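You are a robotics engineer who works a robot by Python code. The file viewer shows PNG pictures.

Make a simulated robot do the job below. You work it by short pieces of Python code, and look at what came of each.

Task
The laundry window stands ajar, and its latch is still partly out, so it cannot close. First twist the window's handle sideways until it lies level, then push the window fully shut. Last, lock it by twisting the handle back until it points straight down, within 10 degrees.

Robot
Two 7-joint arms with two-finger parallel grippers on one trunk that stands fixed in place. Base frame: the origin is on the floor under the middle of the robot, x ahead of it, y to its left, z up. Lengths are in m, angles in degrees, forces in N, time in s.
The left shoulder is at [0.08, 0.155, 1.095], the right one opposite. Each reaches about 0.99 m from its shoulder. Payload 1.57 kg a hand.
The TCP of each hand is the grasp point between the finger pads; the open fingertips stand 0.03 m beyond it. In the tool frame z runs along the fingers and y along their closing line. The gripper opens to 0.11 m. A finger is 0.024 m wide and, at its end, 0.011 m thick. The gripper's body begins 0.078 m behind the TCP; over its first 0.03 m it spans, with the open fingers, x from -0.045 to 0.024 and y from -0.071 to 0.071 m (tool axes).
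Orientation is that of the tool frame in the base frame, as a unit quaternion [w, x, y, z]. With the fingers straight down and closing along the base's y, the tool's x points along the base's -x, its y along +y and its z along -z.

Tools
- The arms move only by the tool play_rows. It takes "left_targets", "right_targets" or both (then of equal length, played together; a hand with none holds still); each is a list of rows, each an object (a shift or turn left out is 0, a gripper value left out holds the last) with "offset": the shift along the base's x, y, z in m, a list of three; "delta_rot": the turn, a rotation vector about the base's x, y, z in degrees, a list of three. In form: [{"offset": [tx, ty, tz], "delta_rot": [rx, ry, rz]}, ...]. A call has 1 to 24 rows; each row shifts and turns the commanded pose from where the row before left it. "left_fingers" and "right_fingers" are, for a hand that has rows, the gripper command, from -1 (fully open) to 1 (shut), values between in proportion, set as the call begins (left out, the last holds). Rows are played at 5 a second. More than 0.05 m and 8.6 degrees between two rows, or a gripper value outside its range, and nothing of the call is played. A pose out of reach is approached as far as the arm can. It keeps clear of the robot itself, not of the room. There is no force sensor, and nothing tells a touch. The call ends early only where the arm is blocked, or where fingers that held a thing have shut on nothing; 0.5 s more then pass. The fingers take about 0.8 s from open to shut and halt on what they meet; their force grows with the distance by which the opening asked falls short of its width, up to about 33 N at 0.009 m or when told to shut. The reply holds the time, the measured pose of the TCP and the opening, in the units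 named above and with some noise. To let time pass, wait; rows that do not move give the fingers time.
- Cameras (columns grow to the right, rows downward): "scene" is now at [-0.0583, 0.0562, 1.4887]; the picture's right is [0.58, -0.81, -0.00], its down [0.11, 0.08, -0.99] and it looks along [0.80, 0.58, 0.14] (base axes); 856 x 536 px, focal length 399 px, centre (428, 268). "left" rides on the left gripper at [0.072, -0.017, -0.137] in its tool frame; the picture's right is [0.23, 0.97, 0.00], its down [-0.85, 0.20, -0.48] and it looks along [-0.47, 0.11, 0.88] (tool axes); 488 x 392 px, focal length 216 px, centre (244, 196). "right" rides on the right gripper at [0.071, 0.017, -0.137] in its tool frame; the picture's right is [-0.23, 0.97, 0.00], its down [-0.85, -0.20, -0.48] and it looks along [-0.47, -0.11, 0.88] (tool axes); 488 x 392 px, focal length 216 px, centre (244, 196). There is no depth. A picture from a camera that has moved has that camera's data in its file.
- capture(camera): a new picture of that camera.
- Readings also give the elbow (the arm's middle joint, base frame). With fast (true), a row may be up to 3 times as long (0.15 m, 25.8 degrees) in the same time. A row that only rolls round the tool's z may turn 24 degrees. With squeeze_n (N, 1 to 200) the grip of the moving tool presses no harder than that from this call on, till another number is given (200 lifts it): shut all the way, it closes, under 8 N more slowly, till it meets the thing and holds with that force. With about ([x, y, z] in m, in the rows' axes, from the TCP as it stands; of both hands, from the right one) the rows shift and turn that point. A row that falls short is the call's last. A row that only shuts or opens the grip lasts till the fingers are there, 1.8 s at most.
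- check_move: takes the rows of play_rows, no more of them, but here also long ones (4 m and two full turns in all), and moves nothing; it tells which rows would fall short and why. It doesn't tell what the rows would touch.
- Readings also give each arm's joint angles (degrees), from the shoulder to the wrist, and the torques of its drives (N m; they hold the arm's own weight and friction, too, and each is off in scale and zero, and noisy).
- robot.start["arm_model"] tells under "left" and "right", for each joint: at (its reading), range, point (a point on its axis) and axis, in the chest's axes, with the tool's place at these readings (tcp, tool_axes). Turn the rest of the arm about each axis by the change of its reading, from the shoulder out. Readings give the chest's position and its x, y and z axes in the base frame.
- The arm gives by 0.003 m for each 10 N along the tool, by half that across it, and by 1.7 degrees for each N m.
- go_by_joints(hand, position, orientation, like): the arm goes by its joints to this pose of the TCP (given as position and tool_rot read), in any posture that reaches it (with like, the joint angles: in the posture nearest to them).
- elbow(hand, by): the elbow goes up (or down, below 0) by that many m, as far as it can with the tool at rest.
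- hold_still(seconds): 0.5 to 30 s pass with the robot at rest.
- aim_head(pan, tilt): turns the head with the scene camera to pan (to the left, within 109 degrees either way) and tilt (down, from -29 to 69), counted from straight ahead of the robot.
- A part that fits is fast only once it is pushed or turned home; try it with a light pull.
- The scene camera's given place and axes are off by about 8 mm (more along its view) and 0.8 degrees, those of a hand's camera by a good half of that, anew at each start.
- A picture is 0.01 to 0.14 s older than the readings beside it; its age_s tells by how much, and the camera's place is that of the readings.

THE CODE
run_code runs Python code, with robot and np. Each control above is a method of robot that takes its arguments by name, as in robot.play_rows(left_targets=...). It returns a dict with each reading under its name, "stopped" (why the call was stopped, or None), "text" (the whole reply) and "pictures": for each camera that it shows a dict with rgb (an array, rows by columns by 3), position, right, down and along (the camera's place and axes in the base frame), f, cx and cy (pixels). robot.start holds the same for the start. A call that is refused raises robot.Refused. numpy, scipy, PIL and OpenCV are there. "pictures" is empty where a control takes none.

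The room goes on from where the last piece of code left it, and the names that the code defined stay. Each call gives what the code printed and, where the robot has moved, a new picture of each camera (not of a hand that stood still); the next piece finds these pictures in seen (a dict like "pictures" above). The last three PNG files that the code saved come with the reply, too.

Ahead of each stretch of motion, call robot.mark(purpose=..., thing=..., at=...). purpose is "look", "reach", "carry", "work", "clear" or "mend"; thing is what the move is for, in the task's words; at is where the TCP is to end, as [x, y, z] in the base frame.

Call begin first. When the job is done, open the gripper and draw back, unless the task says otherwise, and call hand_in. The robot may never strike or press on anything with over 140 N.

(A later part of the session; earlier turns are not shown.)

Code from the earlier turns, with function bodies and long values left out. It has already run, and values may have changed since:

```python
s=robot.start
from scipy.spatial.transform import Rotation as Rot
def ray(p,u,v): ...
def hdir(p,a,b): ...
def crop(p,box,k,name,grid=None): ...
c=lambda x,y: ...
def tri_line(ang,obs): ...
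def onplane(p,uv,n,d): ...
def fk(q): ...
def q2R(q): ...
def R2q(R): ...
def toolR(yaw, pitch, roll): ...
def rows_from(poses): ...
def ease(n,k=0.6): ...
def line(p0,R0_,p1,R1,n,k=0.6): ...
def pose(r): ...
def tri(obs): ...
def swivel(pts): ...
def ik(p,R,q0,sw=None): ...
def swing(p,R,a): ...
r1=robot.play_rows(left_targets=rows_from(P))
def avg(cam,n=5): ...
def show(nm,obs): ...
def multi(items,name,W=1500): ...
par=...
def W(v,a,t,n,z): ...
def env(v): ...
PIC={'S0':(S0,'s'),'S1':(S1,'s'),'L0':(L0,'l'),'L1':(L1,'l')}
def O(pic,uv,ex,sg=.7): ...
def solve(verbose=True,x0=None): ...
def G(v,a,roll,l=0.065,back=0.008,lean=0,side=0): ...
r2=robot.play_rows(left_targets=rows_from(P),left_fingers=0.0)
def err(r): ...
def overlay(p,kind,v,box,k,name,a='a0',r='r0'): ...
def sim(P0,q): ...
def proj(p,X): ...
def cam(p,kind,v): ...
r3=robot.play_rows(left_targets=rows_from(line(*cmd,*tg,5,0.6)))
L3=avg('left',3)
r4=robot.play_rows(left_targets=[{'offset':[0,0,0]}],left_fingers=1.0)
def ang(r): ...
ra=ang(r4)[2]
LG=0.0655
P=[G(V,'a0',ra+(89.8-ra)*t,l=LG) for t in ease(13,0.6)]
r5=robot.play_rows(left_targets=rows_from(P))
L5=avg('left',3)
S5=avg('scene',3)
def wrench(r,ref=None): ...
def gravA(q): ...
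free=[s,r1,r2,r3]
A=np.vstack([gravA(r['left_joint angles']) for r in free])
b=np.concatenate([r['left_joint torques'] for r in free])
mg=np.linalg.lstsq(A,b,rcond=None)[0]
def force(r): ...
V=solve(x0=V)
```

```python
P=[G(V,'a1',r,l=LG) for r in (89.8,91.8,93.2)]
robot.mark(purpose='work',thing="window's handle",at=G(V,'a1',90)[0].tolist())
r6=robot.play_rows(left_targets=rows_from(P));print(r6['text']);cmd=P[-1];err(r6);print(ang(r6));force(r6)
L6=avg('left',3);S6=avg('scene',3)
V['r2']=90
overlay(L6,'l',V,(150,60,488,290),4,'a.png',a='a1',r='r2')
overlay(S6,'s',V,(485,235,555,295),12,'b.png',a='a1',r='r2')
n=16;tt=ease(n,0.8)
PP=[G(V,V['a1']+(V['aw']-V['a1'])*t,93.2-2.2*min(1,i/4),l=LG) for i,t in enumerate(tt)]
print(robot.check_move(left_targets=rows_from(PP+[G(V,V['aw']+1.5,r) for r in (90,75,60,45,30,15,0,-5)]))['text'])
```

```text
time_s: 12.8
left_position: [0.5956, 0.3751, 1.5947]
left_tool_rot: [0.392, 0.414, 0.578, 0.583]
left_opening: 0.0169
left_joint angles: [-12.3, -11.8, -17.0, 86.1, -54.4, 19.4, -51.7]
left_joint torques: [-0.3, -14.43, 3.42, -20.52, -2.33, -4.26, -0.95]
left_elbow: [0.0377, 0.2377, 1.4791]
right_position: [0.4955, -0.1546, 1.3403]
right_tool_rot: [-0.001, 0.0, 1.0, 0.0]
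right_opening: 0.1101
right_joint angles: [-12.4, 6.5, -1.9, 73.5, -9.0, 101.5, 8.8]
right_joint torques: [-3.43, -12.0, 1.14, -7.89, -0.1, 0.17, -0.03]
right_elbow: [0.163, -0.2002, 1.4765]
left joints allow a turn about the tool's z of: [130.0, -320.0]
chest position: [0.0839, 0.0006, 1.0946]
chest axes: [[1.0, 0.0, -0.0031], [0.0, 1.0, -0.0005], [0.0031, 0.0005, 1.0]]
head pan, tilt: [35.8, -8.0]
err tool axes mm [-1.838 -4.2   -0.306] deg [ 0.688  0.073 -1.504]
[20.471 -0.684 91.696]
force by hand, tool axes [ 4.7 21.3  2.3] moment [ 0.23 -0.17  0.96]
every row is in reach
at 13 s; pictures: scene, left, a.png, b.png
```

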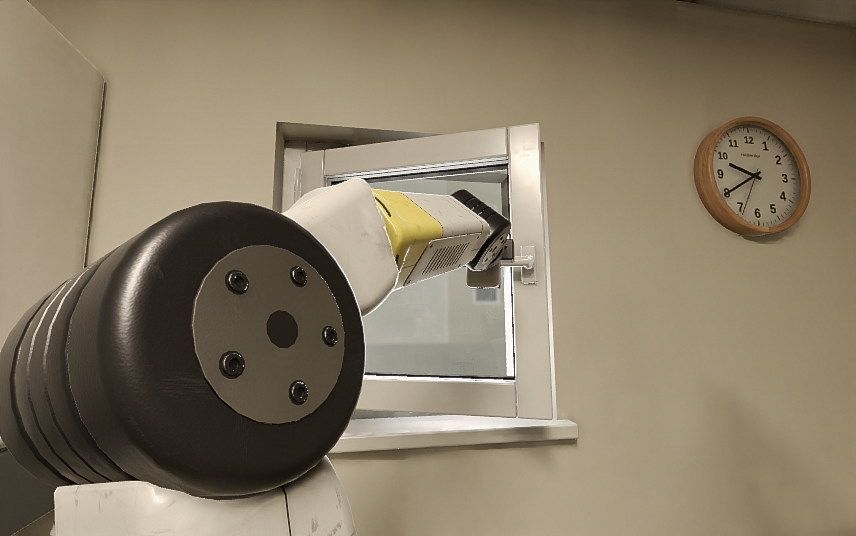

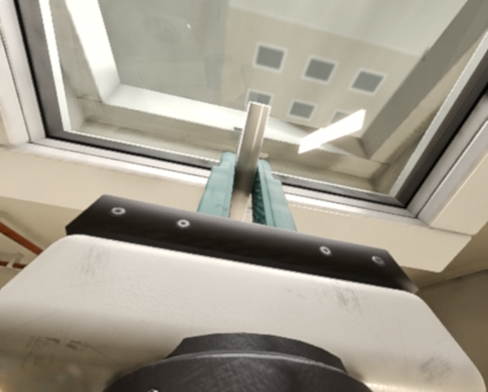

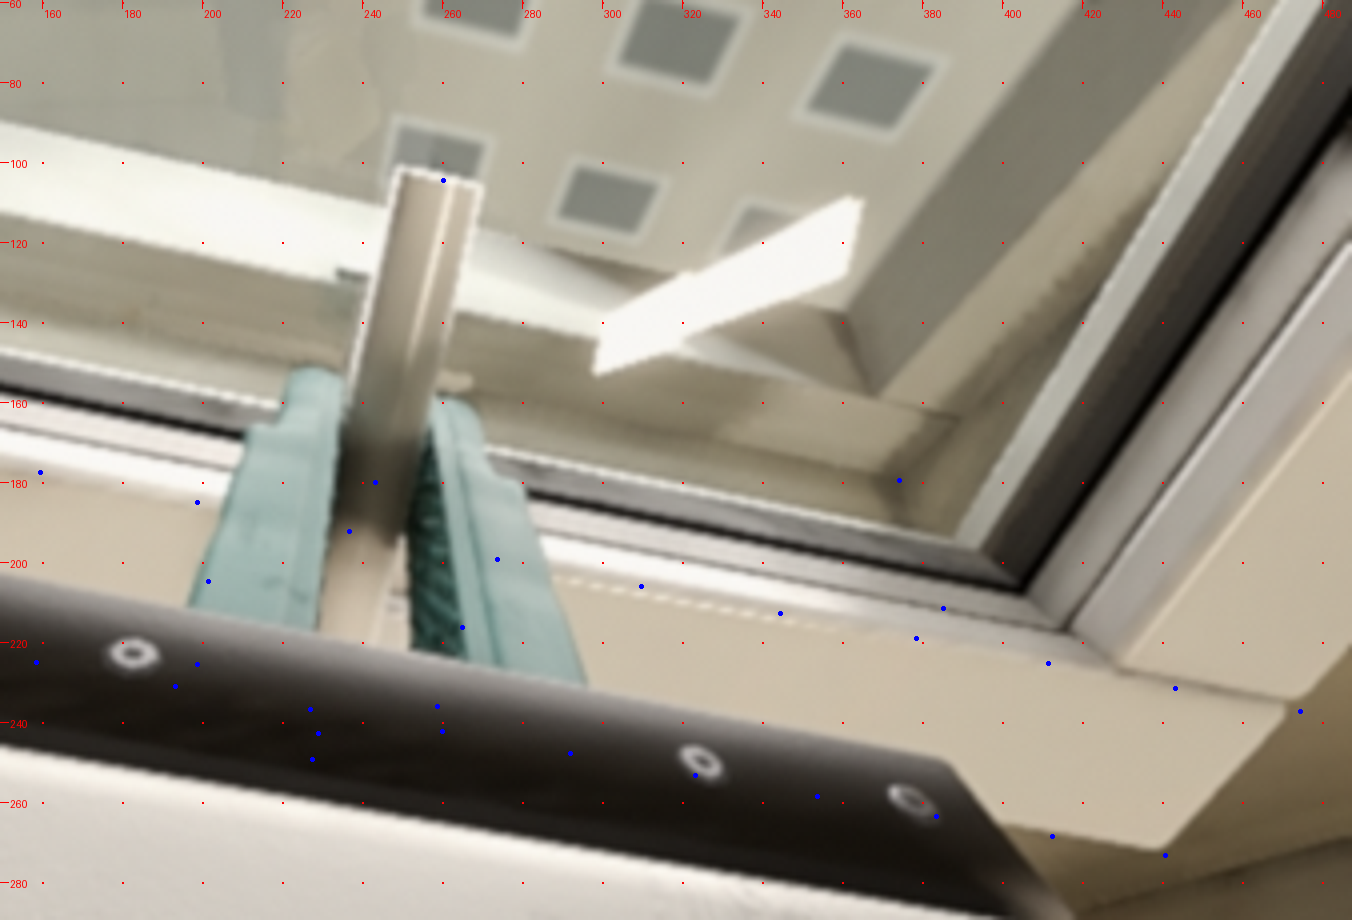

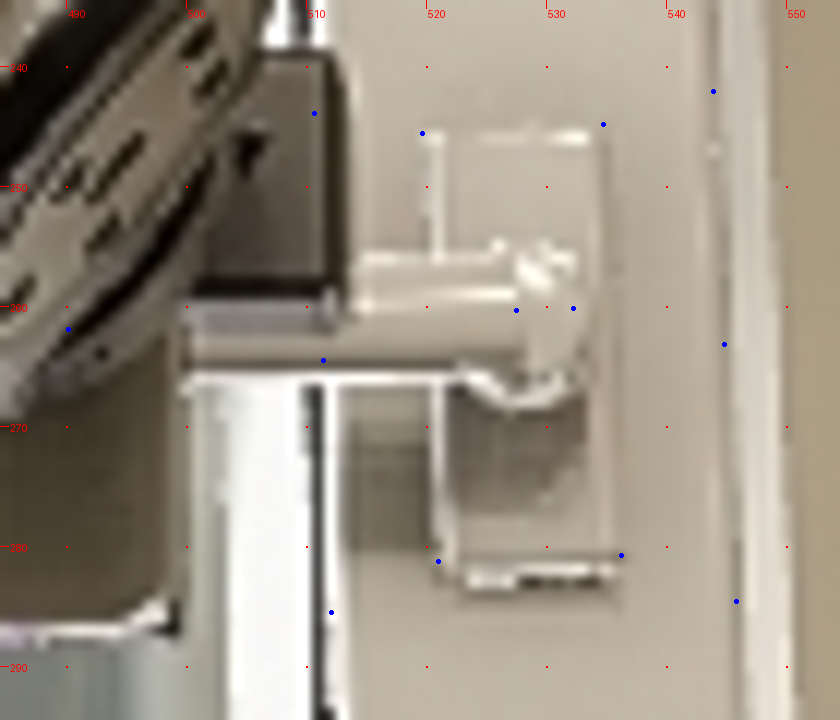

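```python
PP=[G(V,V['a1']+(V['aw']-0.1-V['a1'])*t,93.2-2.7*min(1,i/4),l=LG) for i,t in enumerate(tt)]
robot.mark(purpose='work',thing="laundry window",at=PP[-1][0].tolist())
r7=robot.play_rows(left_targets=rows_from(PP));print(r7['text']);cmd=PP[-1];err(r7);print(ang(r7));force(r7)
L7=avg('left',3);S7=avg('scene',3)
overlay(L7,'l',V,(0,0,488,300),3,'a.png',a='aw',r='r2')
overlay(S7,'s',V,(250,110,600,450),3,'b.png',a='aw',r='r2')
```

```text
time_s: 16.3
left_position: [0.7602, 0.455, 1.5952]
left_tool_rot: [0.269, 0.275, 0.655, 0.65]
left_opening: 0.0165
left_joint angles: [-0.7, 26.1, -13.4, 38.9, -60.2, 39.5, -40.1]
left_joint torques: [-0.97, -30.26, -3.29, -15.39, -2.98, -2.28, -0.31]
left_elbow: [0.285, 0.215, 1.4223]
right_position: [0.4954, -0.155, 1.3404]
right_tool_rot: [-0.001, 0.0, 1.0, 0.0]
right_opening: 0.1101
right_joint angles: [-12.4, 6.2, -1.9, 73.8, -9.0, 101.5, 8.9]
right_joint torques: [-3.29, -11.32, 0.95, -8.18, -0.1, 0.23, -0.06]
right_elbow: [0.1568, -0.1996, 1.4738]
left joints allow a turn about the tool's z of: [130.0, -220.0]
chest position: [0.0846, -0.0002, 1.0943]
chest axes: [[1.0, 0.0, -0.0042], [0.0, 1.0, -0.0003], [0.0042, 0.0003, 1.0]]
head pan, tilt: [35.8, -8.0]
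err tool axes mm [-1.986 -0.694 -1.505] deg [ 0.56  -0.164 -0.206]
[44.743 -0.561 90.293]
force by hand, tool axes [ 6.6 12.9 -0.1] moment [-0.32 -0.51  0.35]
at 16 s; pictures: scene, left, a.png, b.png
```

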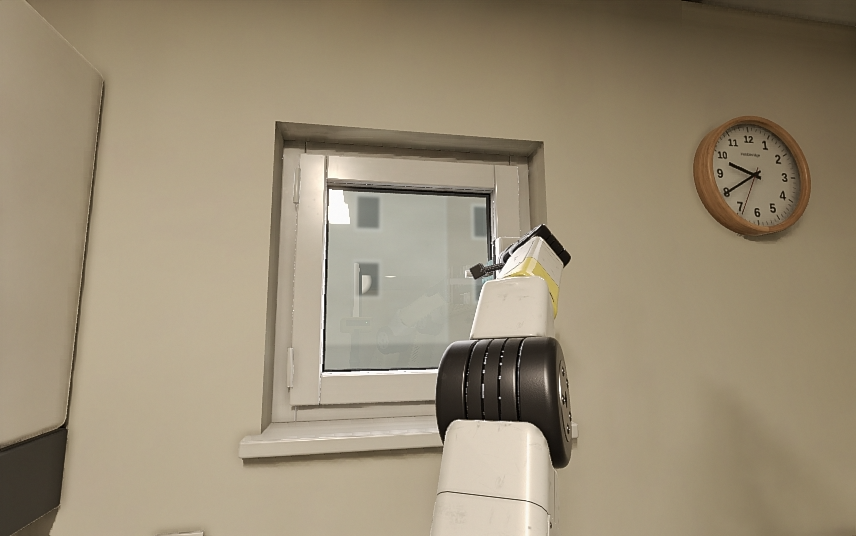

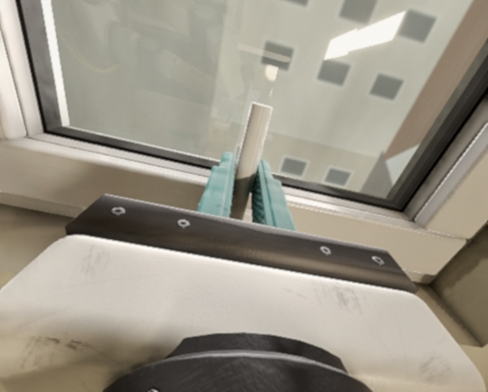

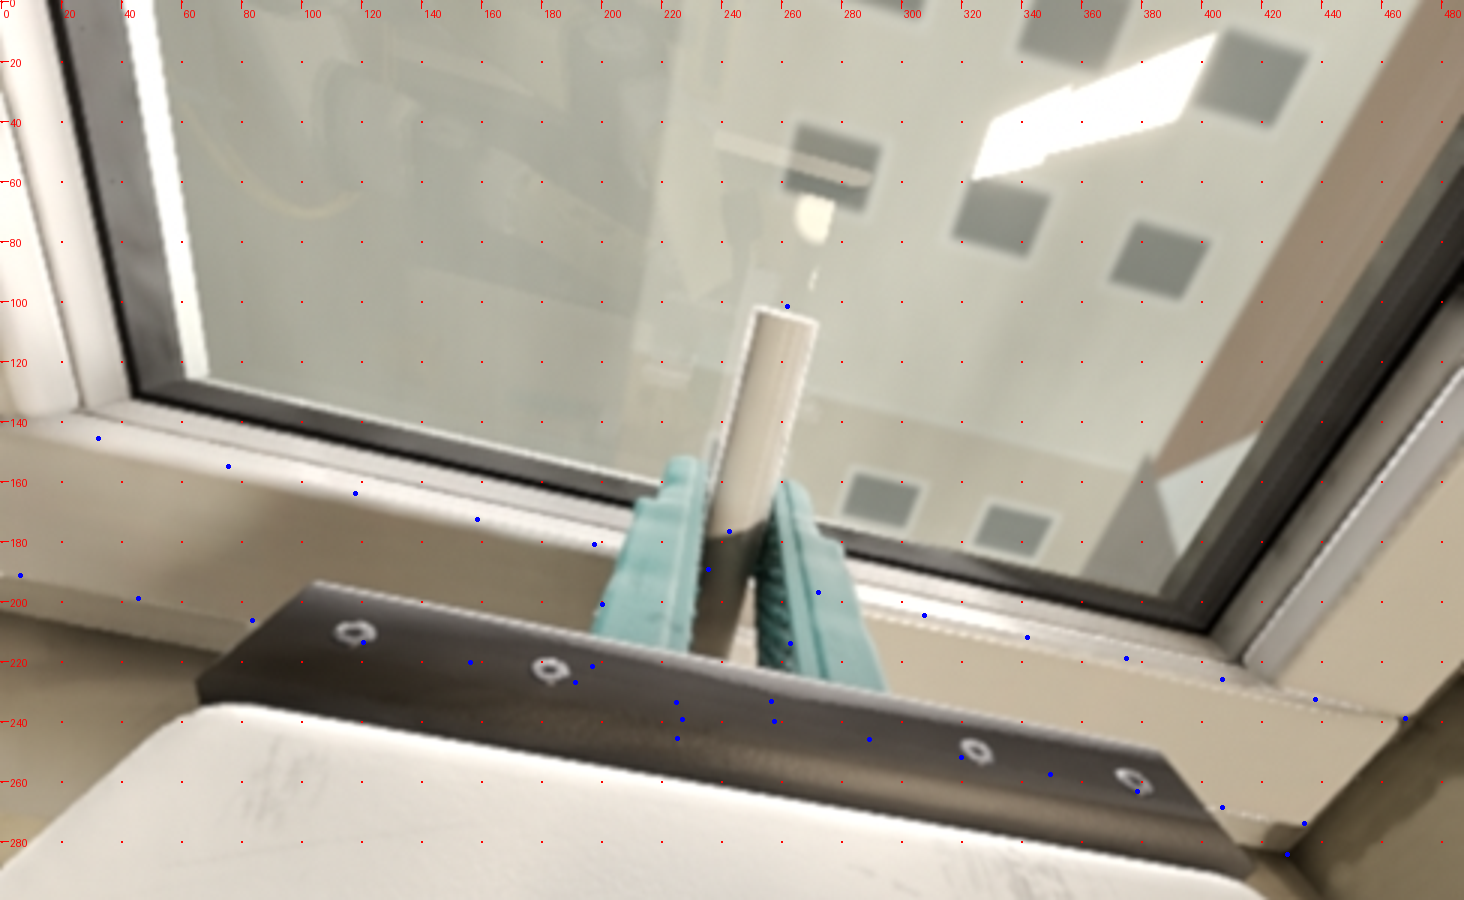

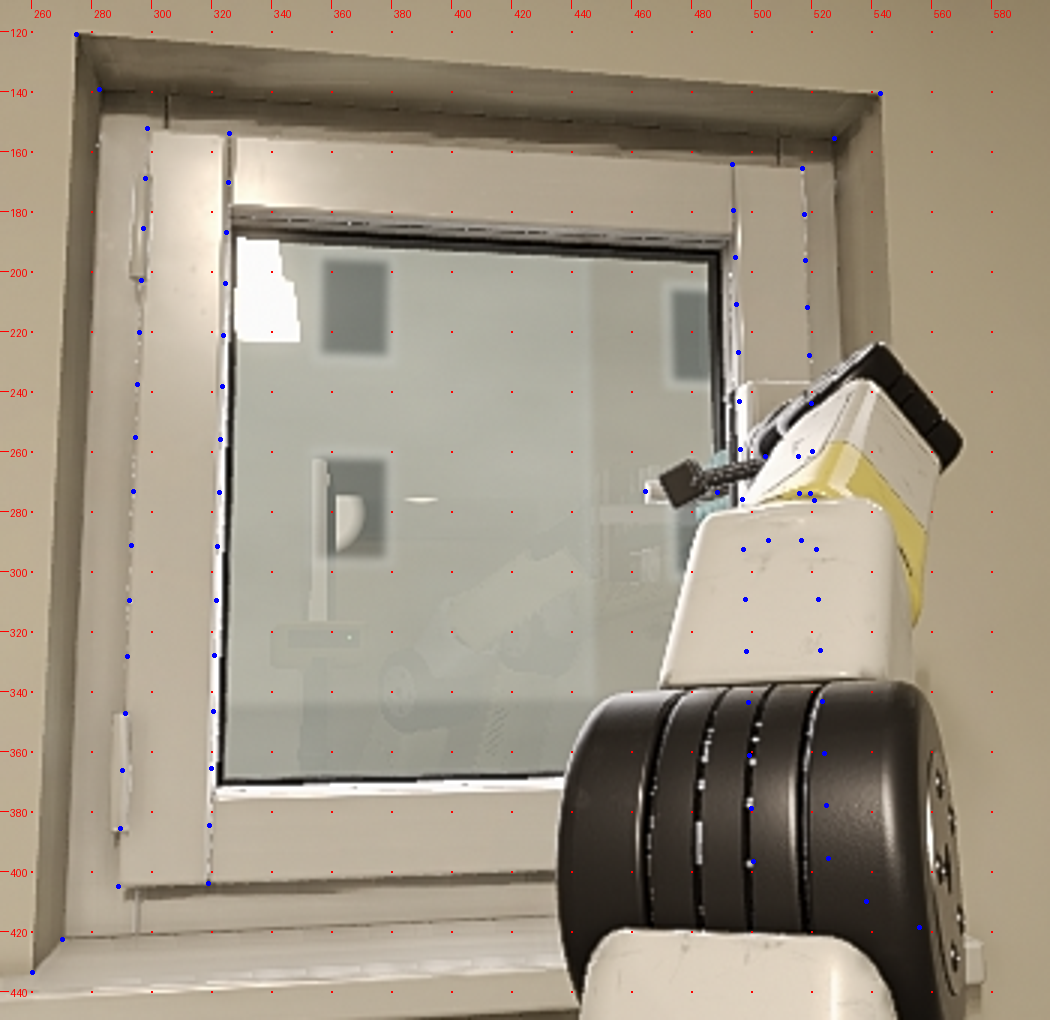

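```python
ac=V['aw']-0.1
P=[cmd,G(V,ac+0.35,90.0,l=LG-.0005),G(V,ac+0.7,89.6,l=LG-.001)];ac+=0.7
robot.mark(purpose='work',thing="laundry window",at=P[-1][0].tolist())
r8=robot.play_rows(left_targets=rows_from(P));print(r8['text']);cmd=P[-1];err(r8);print(ang(r8));force(r8)
print('moved',cmd[1].T@(pose(r8)[0]-pose(r7)[0])*1000)
L8=avg('left',3);S8=avg('scene',3)
multi([(S7,(480,135,550,205),10),(S8,(480,135,550,205),10),(L7,(395,230,485,300),8),(L8,(395,230,485,300),8)],'a.png')
```

```text
time_s: 17.0
left_position: [0.7628, 0.4558, 1.5951]
left_tool_rot: [0.269, 0.272, 0.658, 0.649]
left_opening: 0.0165
left_joint angles: [-0.2, 27.2, -13.1, 37.1, -59.6, 40.1, -40.6]
left_joint torques: [-0.41, -27.21, -2.65, -15.94, -2.66, -3.36, 0.21]
left_elbow: [0.2931, 0.2152, 1.4194]
right_position: [0.4945, -0.1554, 1.3406]
right_tool_rot: [-0.001, 0.0, 1.0, 0.0]
right_opening: 0.1101
right_joint angles: [-12.4, 6.3, -1.9, 73.7, -9.0, 101.5, 8.8]
right_joint torques: [-3.11, -10.79, 1.07, -8.47, -0.06, 0.18, -0.08]
right_elbow: [0.1578, -0.1993, 1.4781]
left joints allow a turn about the tool's z of: [130.0, -220.0]
chest position: [0.082, 0.0005, 1.0943]
chest axes: [[1.0, 0.0001, -0.0031], [-0.0001, 1.0, 0.0001], [0.0031, -0.0001, 1.0]]
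head pan, tilt: [35.8, -8.0]
err tool axes mm [-1.631  0.2   -4.37 ] deg [ 0.769 -0.572  0.35 ]
[45.028 -0.767 89.946]
force by hand, tool axes [ 0.5 18.4 12.5] moment [ 0.18  0.21 -0.18]
moved [-1.297 -0.109  2.391]
at 17 s; pictures: scene, a.png
```

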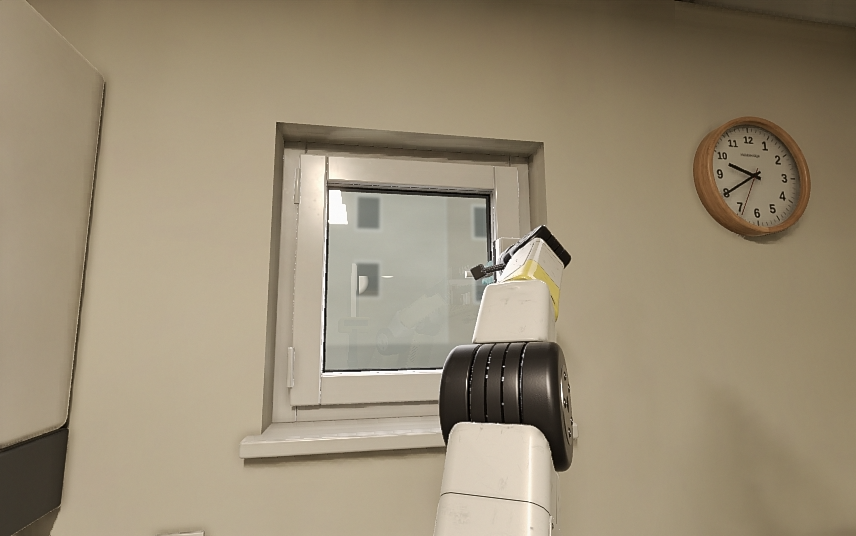

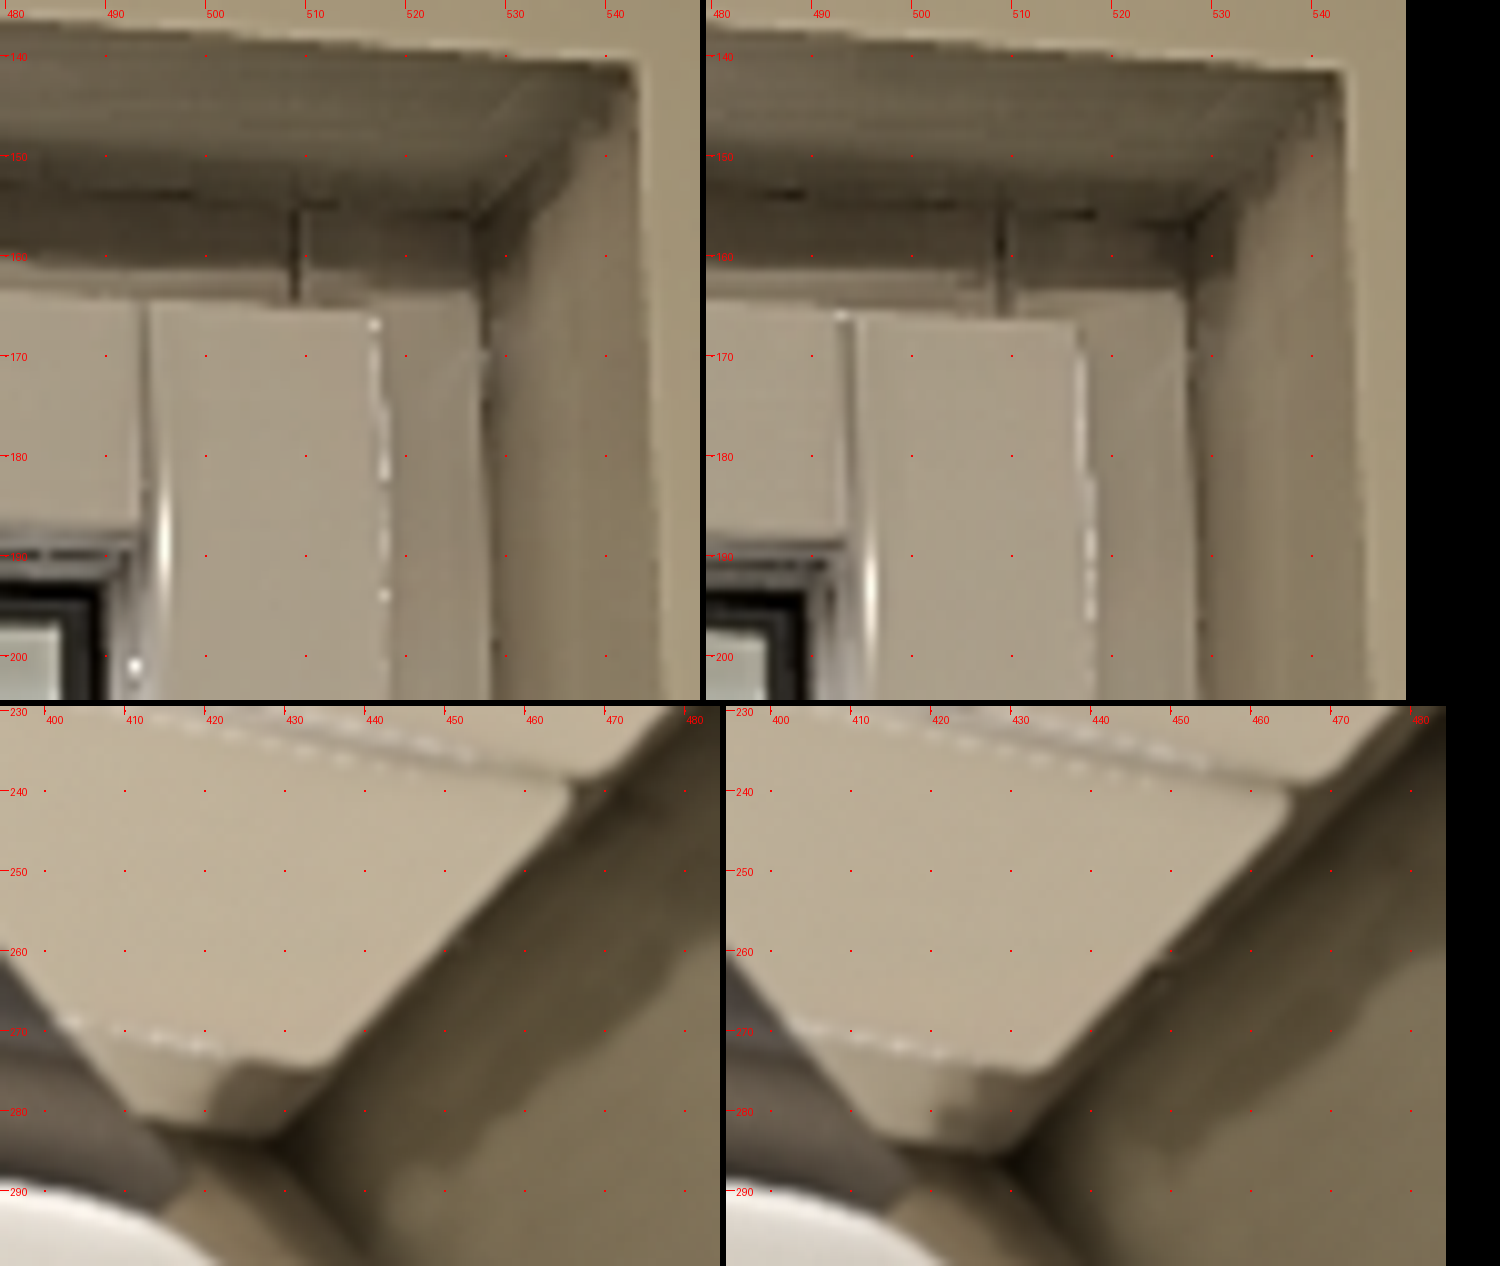

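```python
P=[cmd,G(V,ac+0.25,89.0,l=LG-.001),G(V,ac+0.5,88.4,l=LG-.001)];ac+=0.5
robot.mark(purpose='work',thing="laundry window",at=P[-1][0].tolist())
r9=robot.play_rows(left_targets=rows_from(P));print(r9['text']);cmd=P[-1];err(r9);print(ang(r9));force(r9)
print('moved',cmd[1].T@(pose(r9)[0]-pose(r8)[0])*1000)
L9=avg('left',3);S9=avg('scene',3)
multi([(S7,(320,180,400,300),5),(S8,(320,180,400,300),5),(S9,(320,180,400,300),5),(L8,(395,230,485,300),8),(L9,(395,230,485,300),8)],'a.png')
```

```text
time_s: 17.8
left_position: [0.7629, 0.4558, 1.5951]
left_tool_rot: [0.27, 0.265, 0.659, 0.65]
left_opening: 0.0165
left_joint angles: [-0.3, 27.8, -13.3, 36.3, -59.6, 40.5, -40.0]
left_joint torques: [0.42, -24.0, -2.35, -14.69, -2.06, -4.02, 0.63]
left_elbow: [0.2962, 0.213, 1.4203]
right_position: [0.4941, -0.1571, 1.3399]
right_tool_rot: [-0.001, 0.0, 1.0, 0.0]
right_opening: 0.1101
right_joint angles: [-12.4, 6.5, -1.9, 73.5, -9.0, 101.5, 8.8]
right_joint torques: [-3.34, -10.91, 1.16, -8.32, -0.1, 0.16, -0.07]
right_elbow: [0.161, -0.2004, 1.4777]
left joints allow a turn about the tool's z of: [130.0, -220.0]
chest position: [0.0814, -0.0007, 1.0947]
chest axes: [[1.0, 0.0, -0.0022], [0.0, 1.0, 0.0006], [0.0022, -0.0006, 1.0]]
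head pan, tilt: [35.8, -8.0]
err tool axes mm [-1.239  1.528 -8.061] deg [ 0.533 -0.556  0.952]
[45.536 -0.522 89.349]
force by hand, tool axes [-2.6 18.6 21. ] moment [ 0.16  0.1  -0.6 ]
moved [-0.072 -0.002  0.069]
at 18 s; pictures: scene, a.png
```

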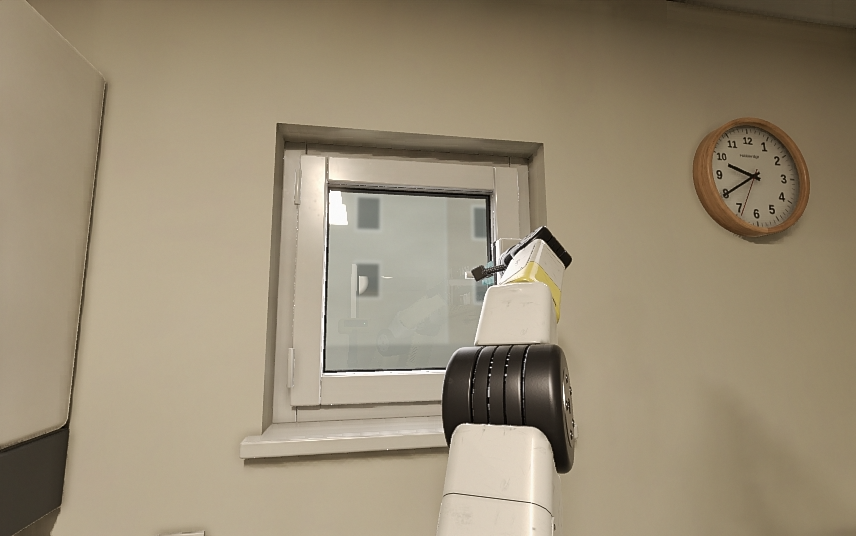

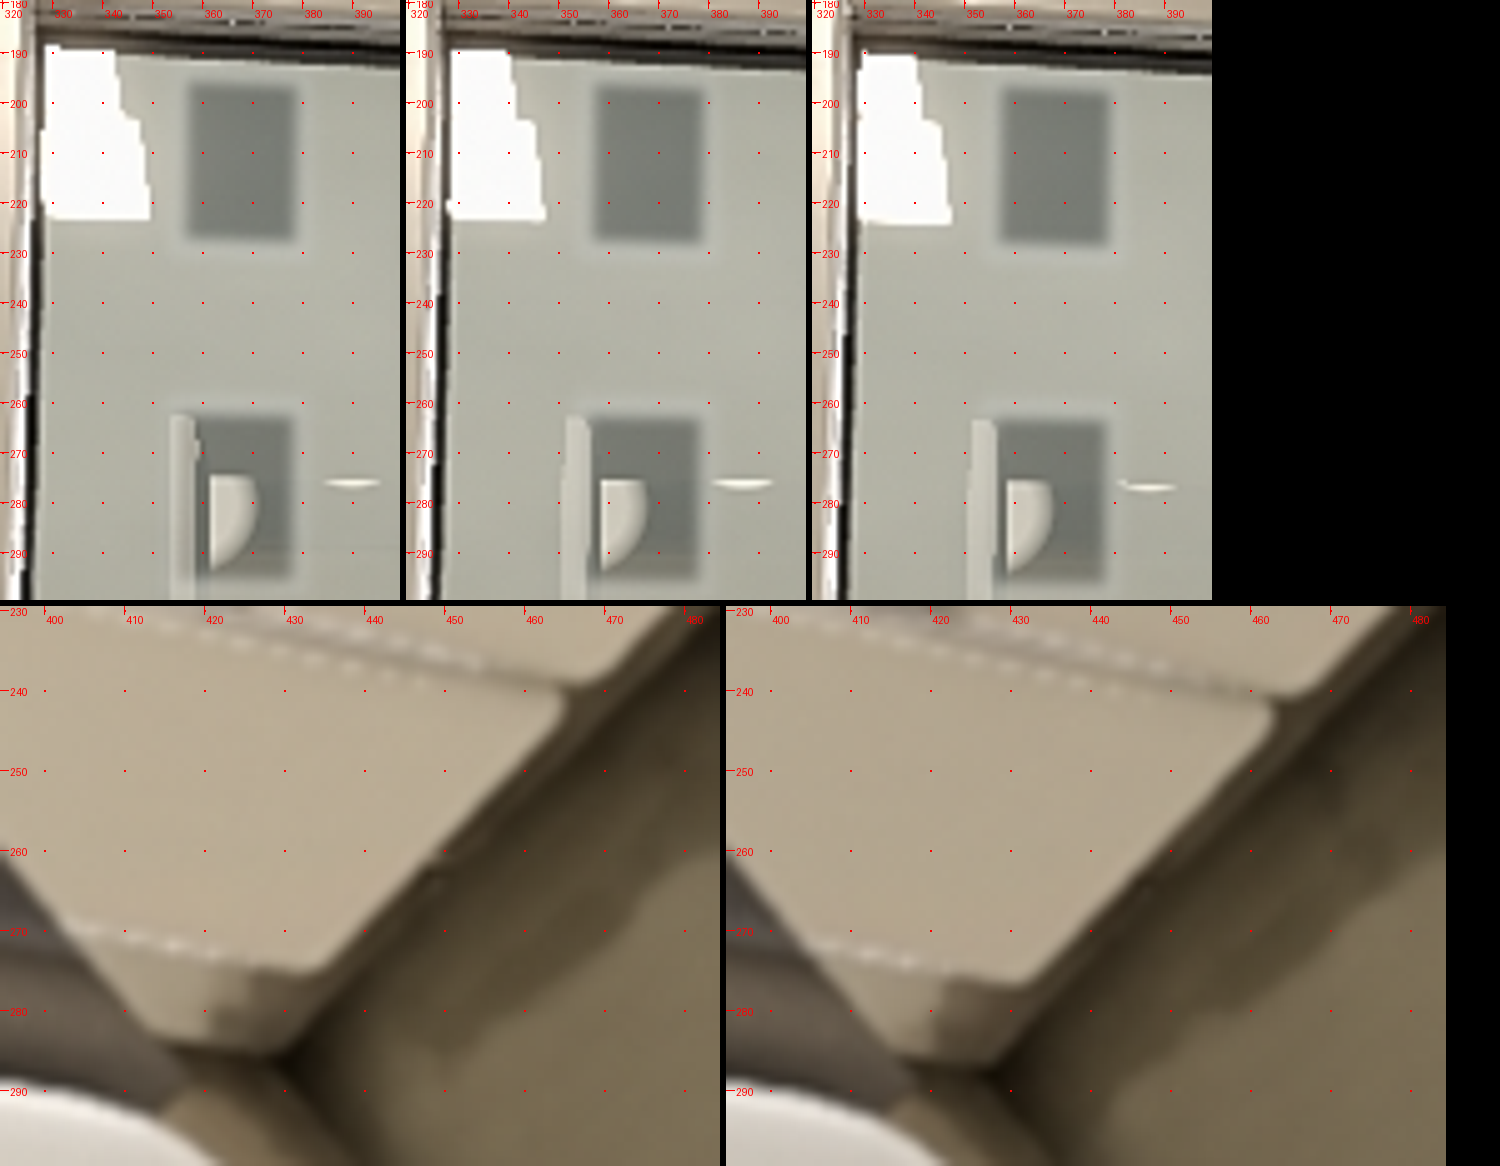

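```python
yawc=45.05;Rc=toolR(yawc,0,90);nc=Rc[:,2]
piv=pose(r9)[0]-LG*Rc[:,0];piv[2]=1.5953
def GC(roll,press):
    R=toolR(yawc,0,roll);return piv+LG*R[:,0]+press*nc,R
tt=ease(17,0.6)
P=[GC(88.4+(-2.5-88.4)*t,0.008-0.003*t) for t in tt]
dp=cmd[0]-P[0][0];dr=Rot.from_matrix(cmd[1]@P[0][1].T).as_rotvec();print(dp,np.degrees(dr))
P=[(p+dp*max(0,1-i/4),Rot.from_rotvec(dr*max(0,1-i/4)).as_matrix()@R) for i,(p,R) in enumerate(P)]
ck=robot.check_move(left_targets=rows_from(P))['text'];print(ck)
if ck.startswith('every'):
    robot.mark(purpose='work',thing="window's handle",at=GC(0,0)[0].tolist())
    r10=robot.play_rows(left_targets=rows_from(P));print(r10['text']);cmd=P[-1];err(r10);print(ang(r10));force(r10)
    L10=avg('left',3);S10=avg('scene',3);V['r3']=0
    overlay(L10,'l',V,(130,0,350,230),5,'a.png',a='aw',r='r3')
    overlay(S10,'s',V,(440,220,600,360),6,'b.png',a='aw',r='r3')
```

```text
[-0.001  0.001  0.   ] [0.    0.    1.053]
every row is in reach
time_s: 21.5
left_position: [0.8083, 0.4107, 1.5314]
left_tool_rot: [0.656, -0.284, 0.647, 0.267]
left_opening: 0.0173
left_joint angles: [-13.1, 31.8, -31.6, 45.8, -63.1, 35.9, 67.8]
left_joint torques: [-7.61, -21.55, 0.68, -15.87, -1.35, -4.77, 0.53]
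left_elbow: [0.311, 0.1725, 1.4121]
right_position: [0.4948, -0.1538, 1.341]
right_tool_rot: [-0.001, 0.0, 1.0, 0.0]
right_opening: 0.1101
right_joint angles: [-12.4, 6.6, -1.9, 73.4, -9.0, 101.5, 8.8]
right_joint torques: [-3.6, -11.9, 0.96, -8.09, -0.1, 0.16, -0.06]
right_elbow: [0.1612, -0.2014, 1.4777]
left joints allow a turn about the tool's z of: [240.0, -110.0]
chest position: [0.0834, 0.0005, 1.0954]
chest axes: [[1.0, 0.0, -0.0021], [0.0, 1.0, -0.0005], [0.0021, 0.0005, 1.0]]
head pan, tilt: [35.8, -8.0]
err tool axes mm [-1.727  4.293 -4.844] deg [-0.791 -0.163  0.949]
[45.846  0.135 -1.552]
force by hand, tool axes [-15.8 -12.7  13.8] moment [ 0.11  0.4  -0.54]
at 22 s; pictures: scene, left, a.png, b.png
```

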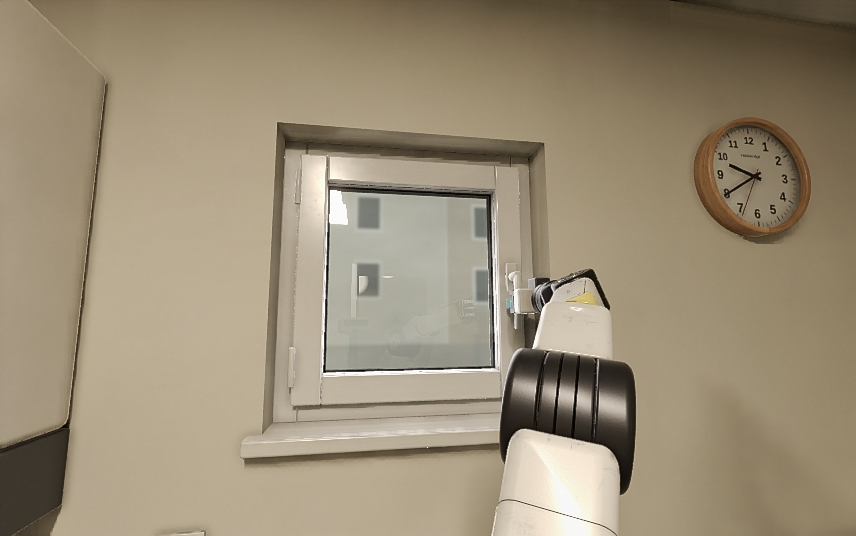

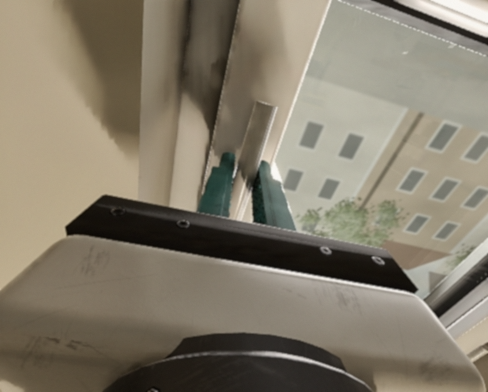

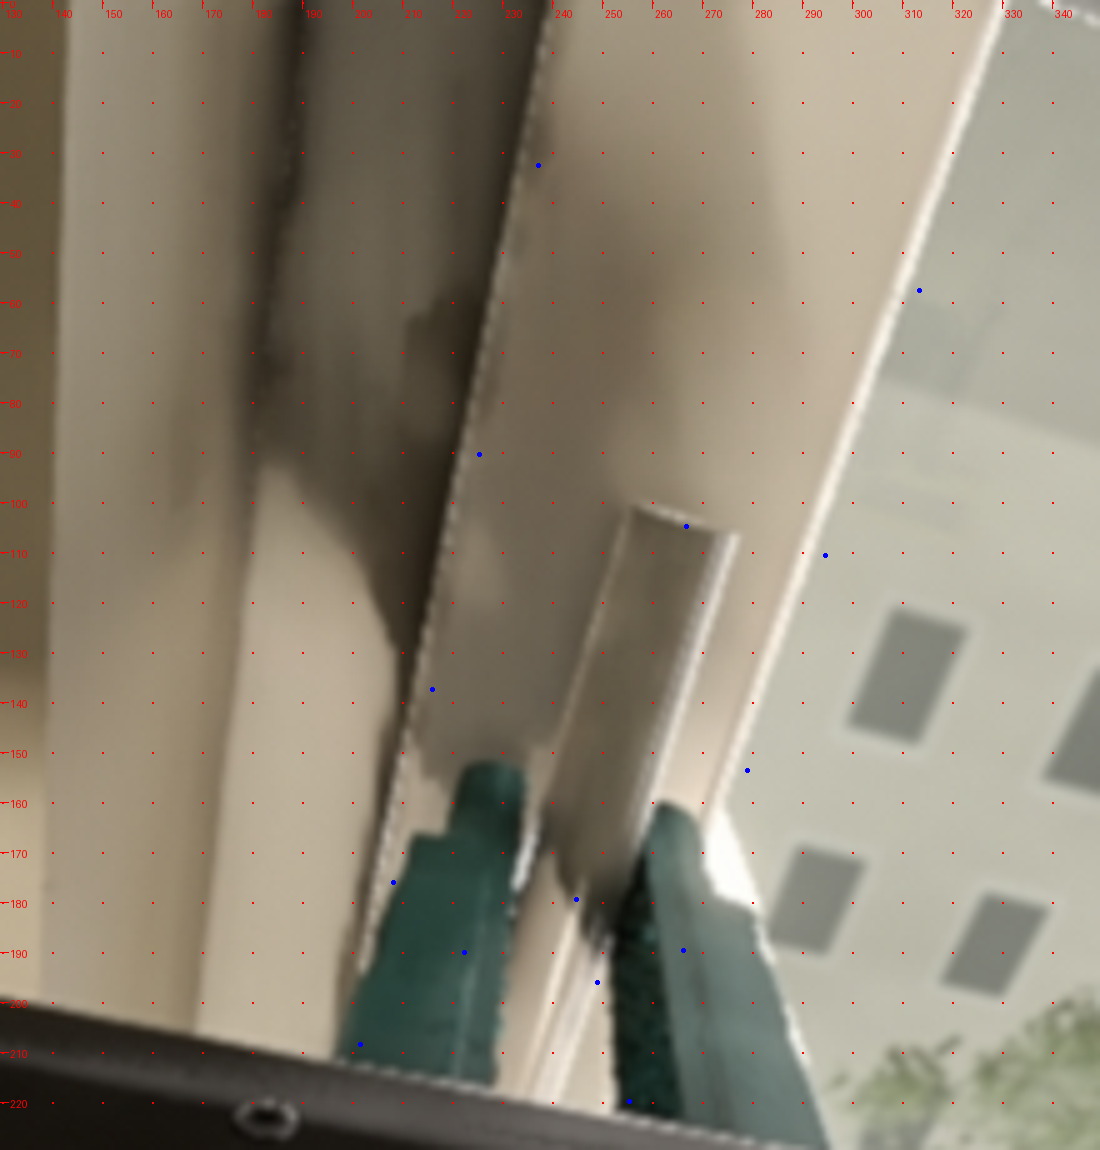

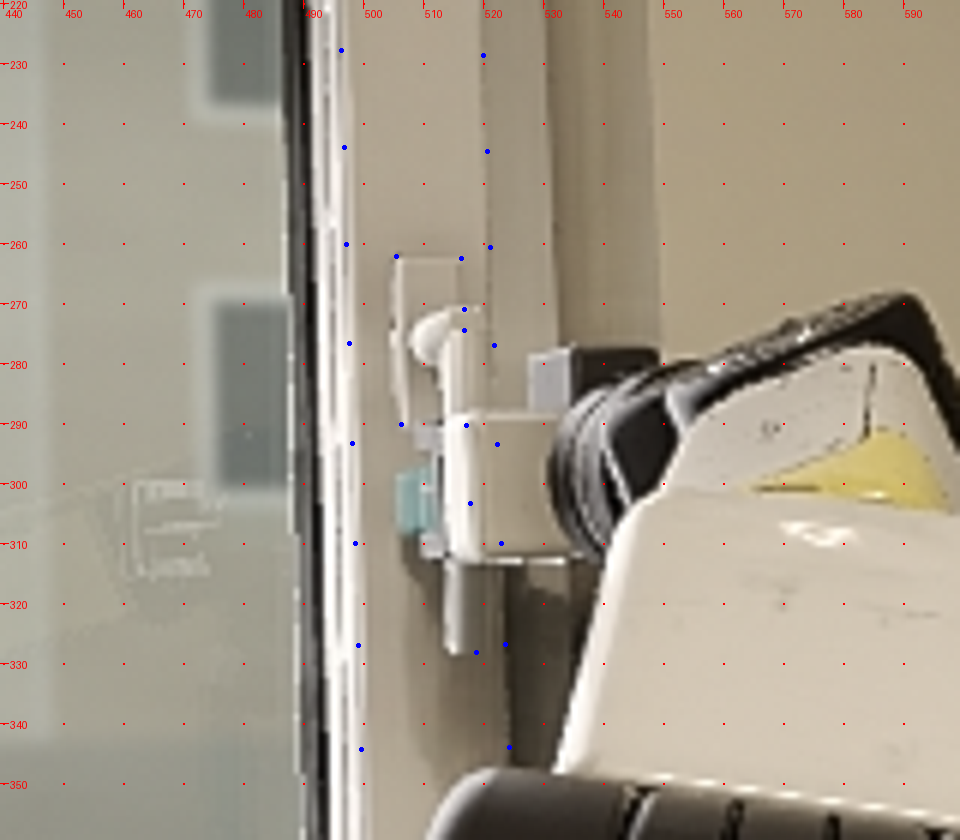

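```python
pa,Ra=GC(0.5,0.0)
pe=pa-0.15*nc+np.array([0,0,-0.03])
robot.mark(purpose='clear',thing="window's handle",at=pe.tolist())
Pa=line(*cmd,pa,Ra,2,0);Pb=line(pa,Ra,pe,Ra,8,0.7)
ck=robot.check_move(left_targets=rows_from(Pa+Pb[1:]))['text'];print(ck)
r11=robot.play_rows(left_targets=rows_from(Pa),left_fingers=-0.25);print(r11['left_opening'],r11['stopped']);cmd=(pa,Ra)
if r11['left_opening']>0.04 and ck.startswith('every'):
    r12=robot.play_rows(left_targets=rows_from(Pb));print(r12['text']);cmd=Pb[-1];err(r12)
L12=avg('left',3);S12=avg('scene',3)
overlay(L12,'l',V,(180,40,320,200),7,'a.png',a='aw',r='r3')
multi([(S12,(490,250,550,340),10),(S9,(320,180,400,300),5),(S12,(320,180,400,300),5)],'b.png')
```

```text
every row is in reach
0.069 None
time_s: 24.9
left_position: [0.7015, 0.3033, 1.5001]
left_tool_rot: [0.655, -0.266, 0.652, 0.275]
left_opening: 0.069
left_joint angles: [-43.0, 11.8, -38.8, 84.2, -94.8, 49.9, 93.5]
left_joint torques: [-1.48, -10.02, -0.17, -9.59, -0.97, -0.01, -0.08]
left_elbow: [0.1777, 0.1592, 1.4764]
right_position: [0.4946, -0.1546, 1.3404]
right_tool_rot: [-0.001, 0.0, 1.0, 0.0]
right_opening: 0.1101
right_joint angles: [-12.4, 6.5, -1.9, 73.5, -9.0, 101.5, 8.8]
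right_joint torques: [-3.58, -11.64, 1.03, -7.92, -0.1, 0.07, -0.05]
right_elbow: [0.1633, -0.2029, 1.4798]
left joints allow a turn about the tool's z of: [260.0, -70.0]
chest position: [0.0839, -0.0006, 1.0935]
chest axes: [[1.0, 0.0, -0.0027], [0.0, 1.0, 0.0001], [0.0027, -0.0001, 1.0]]
head pan, tilt: [35.8, -8.0]
err tool axes mm [-0.292  0.646 -1.306] deg [ 0.076 -0.504  0.08 ]
at 25 s; pictures: scene, left, a.png, b.png
```

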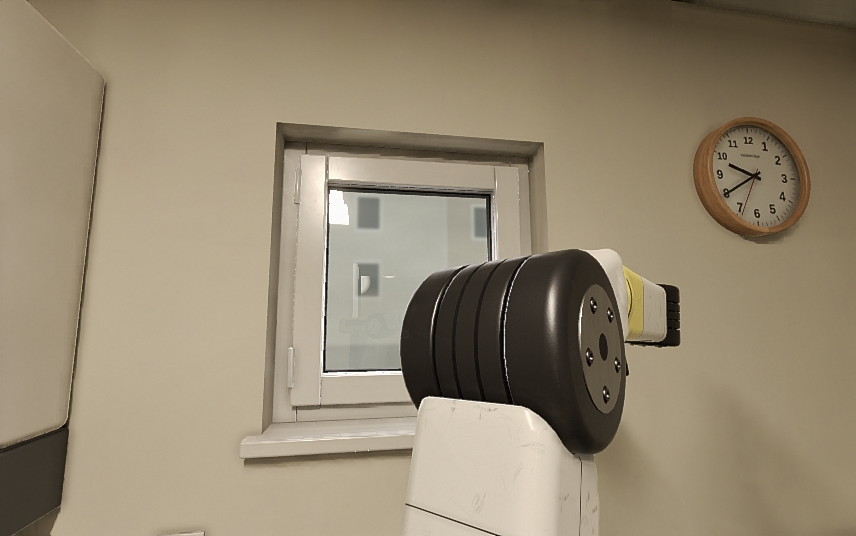

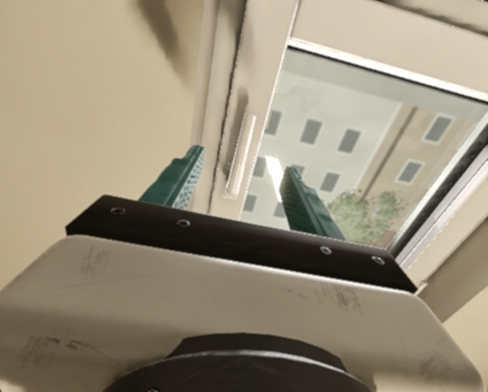

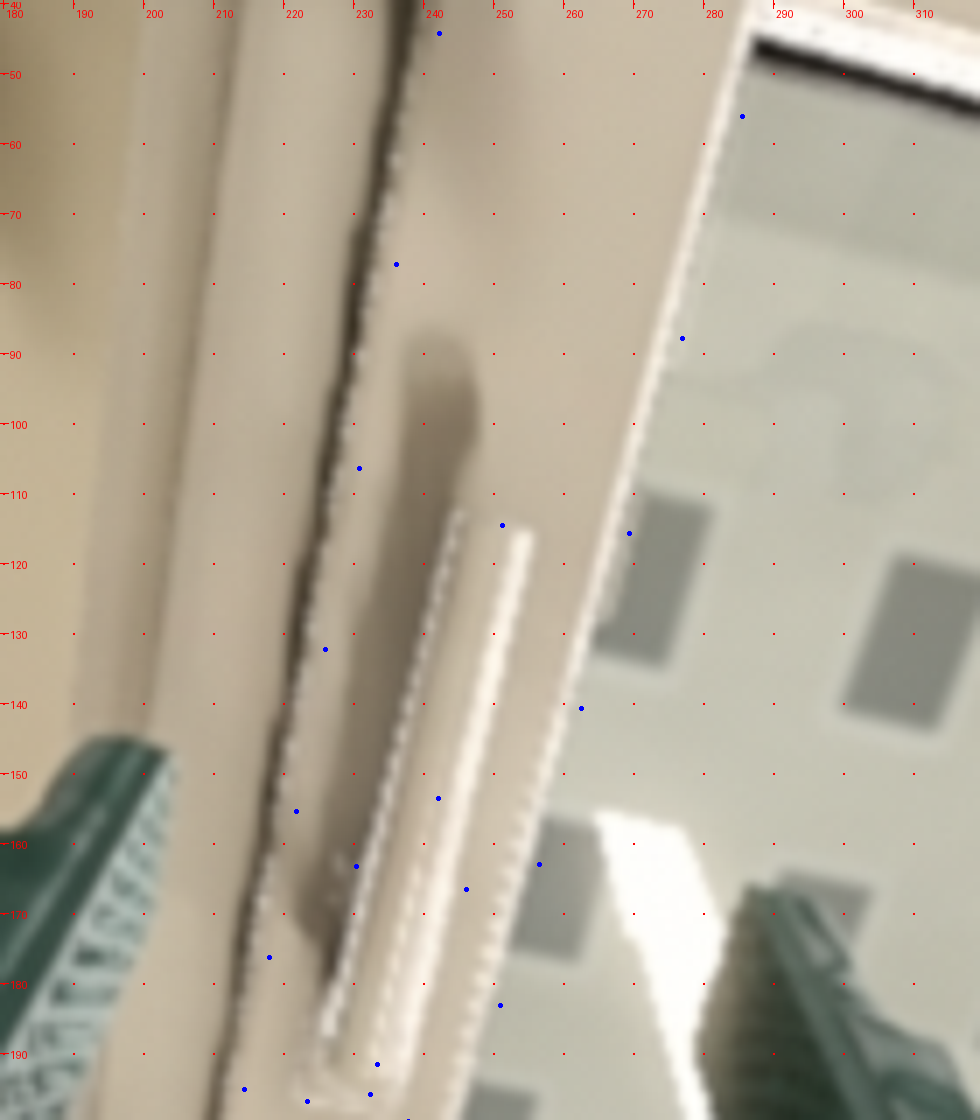

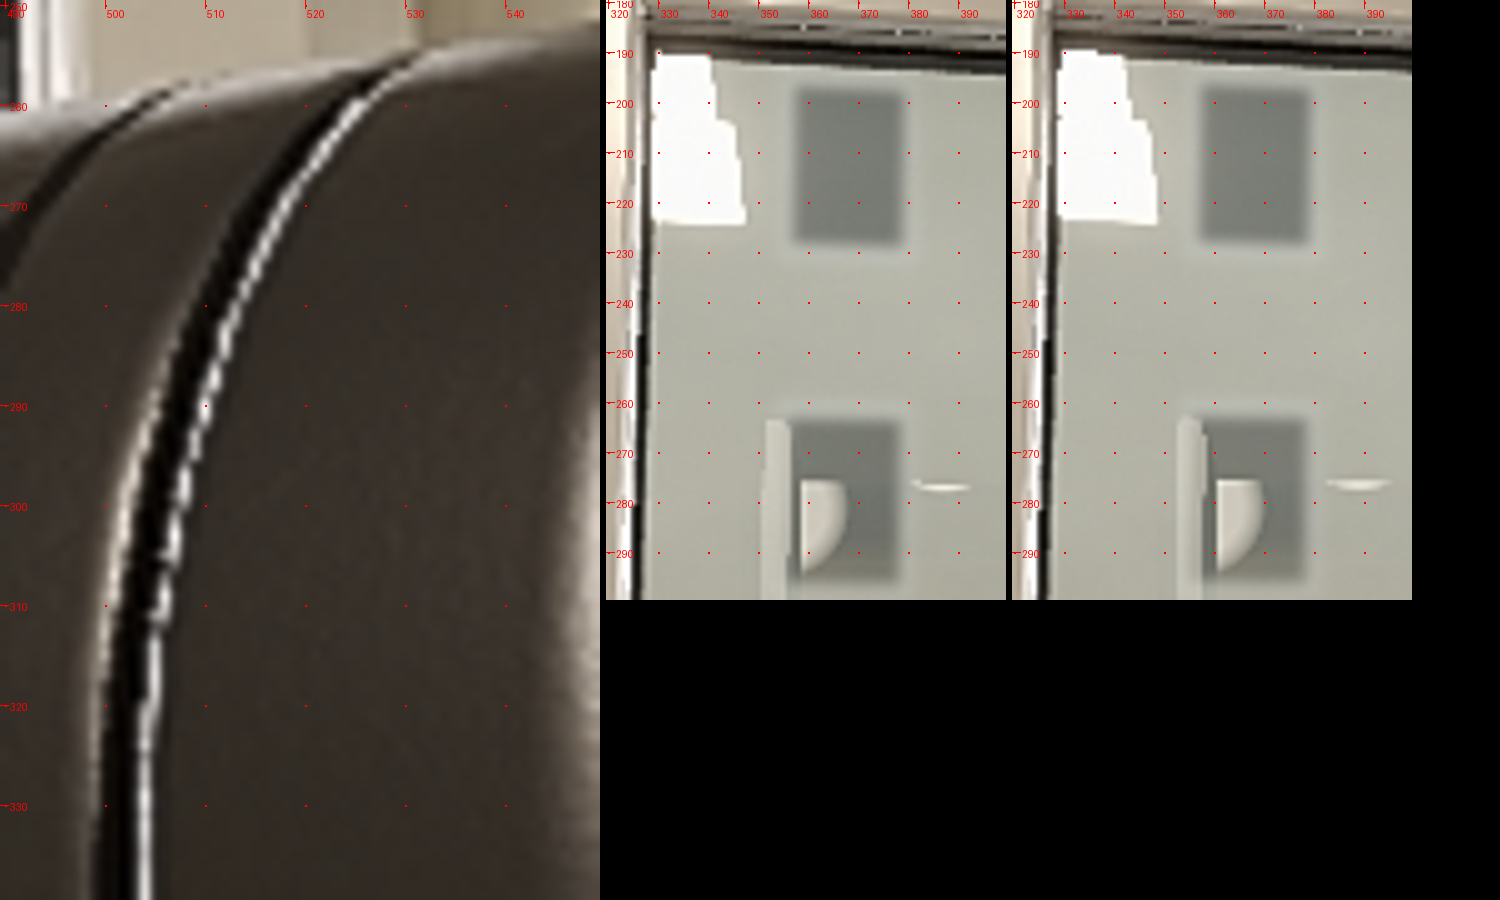

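Request:
hand_in()

```text
Handed in.
```

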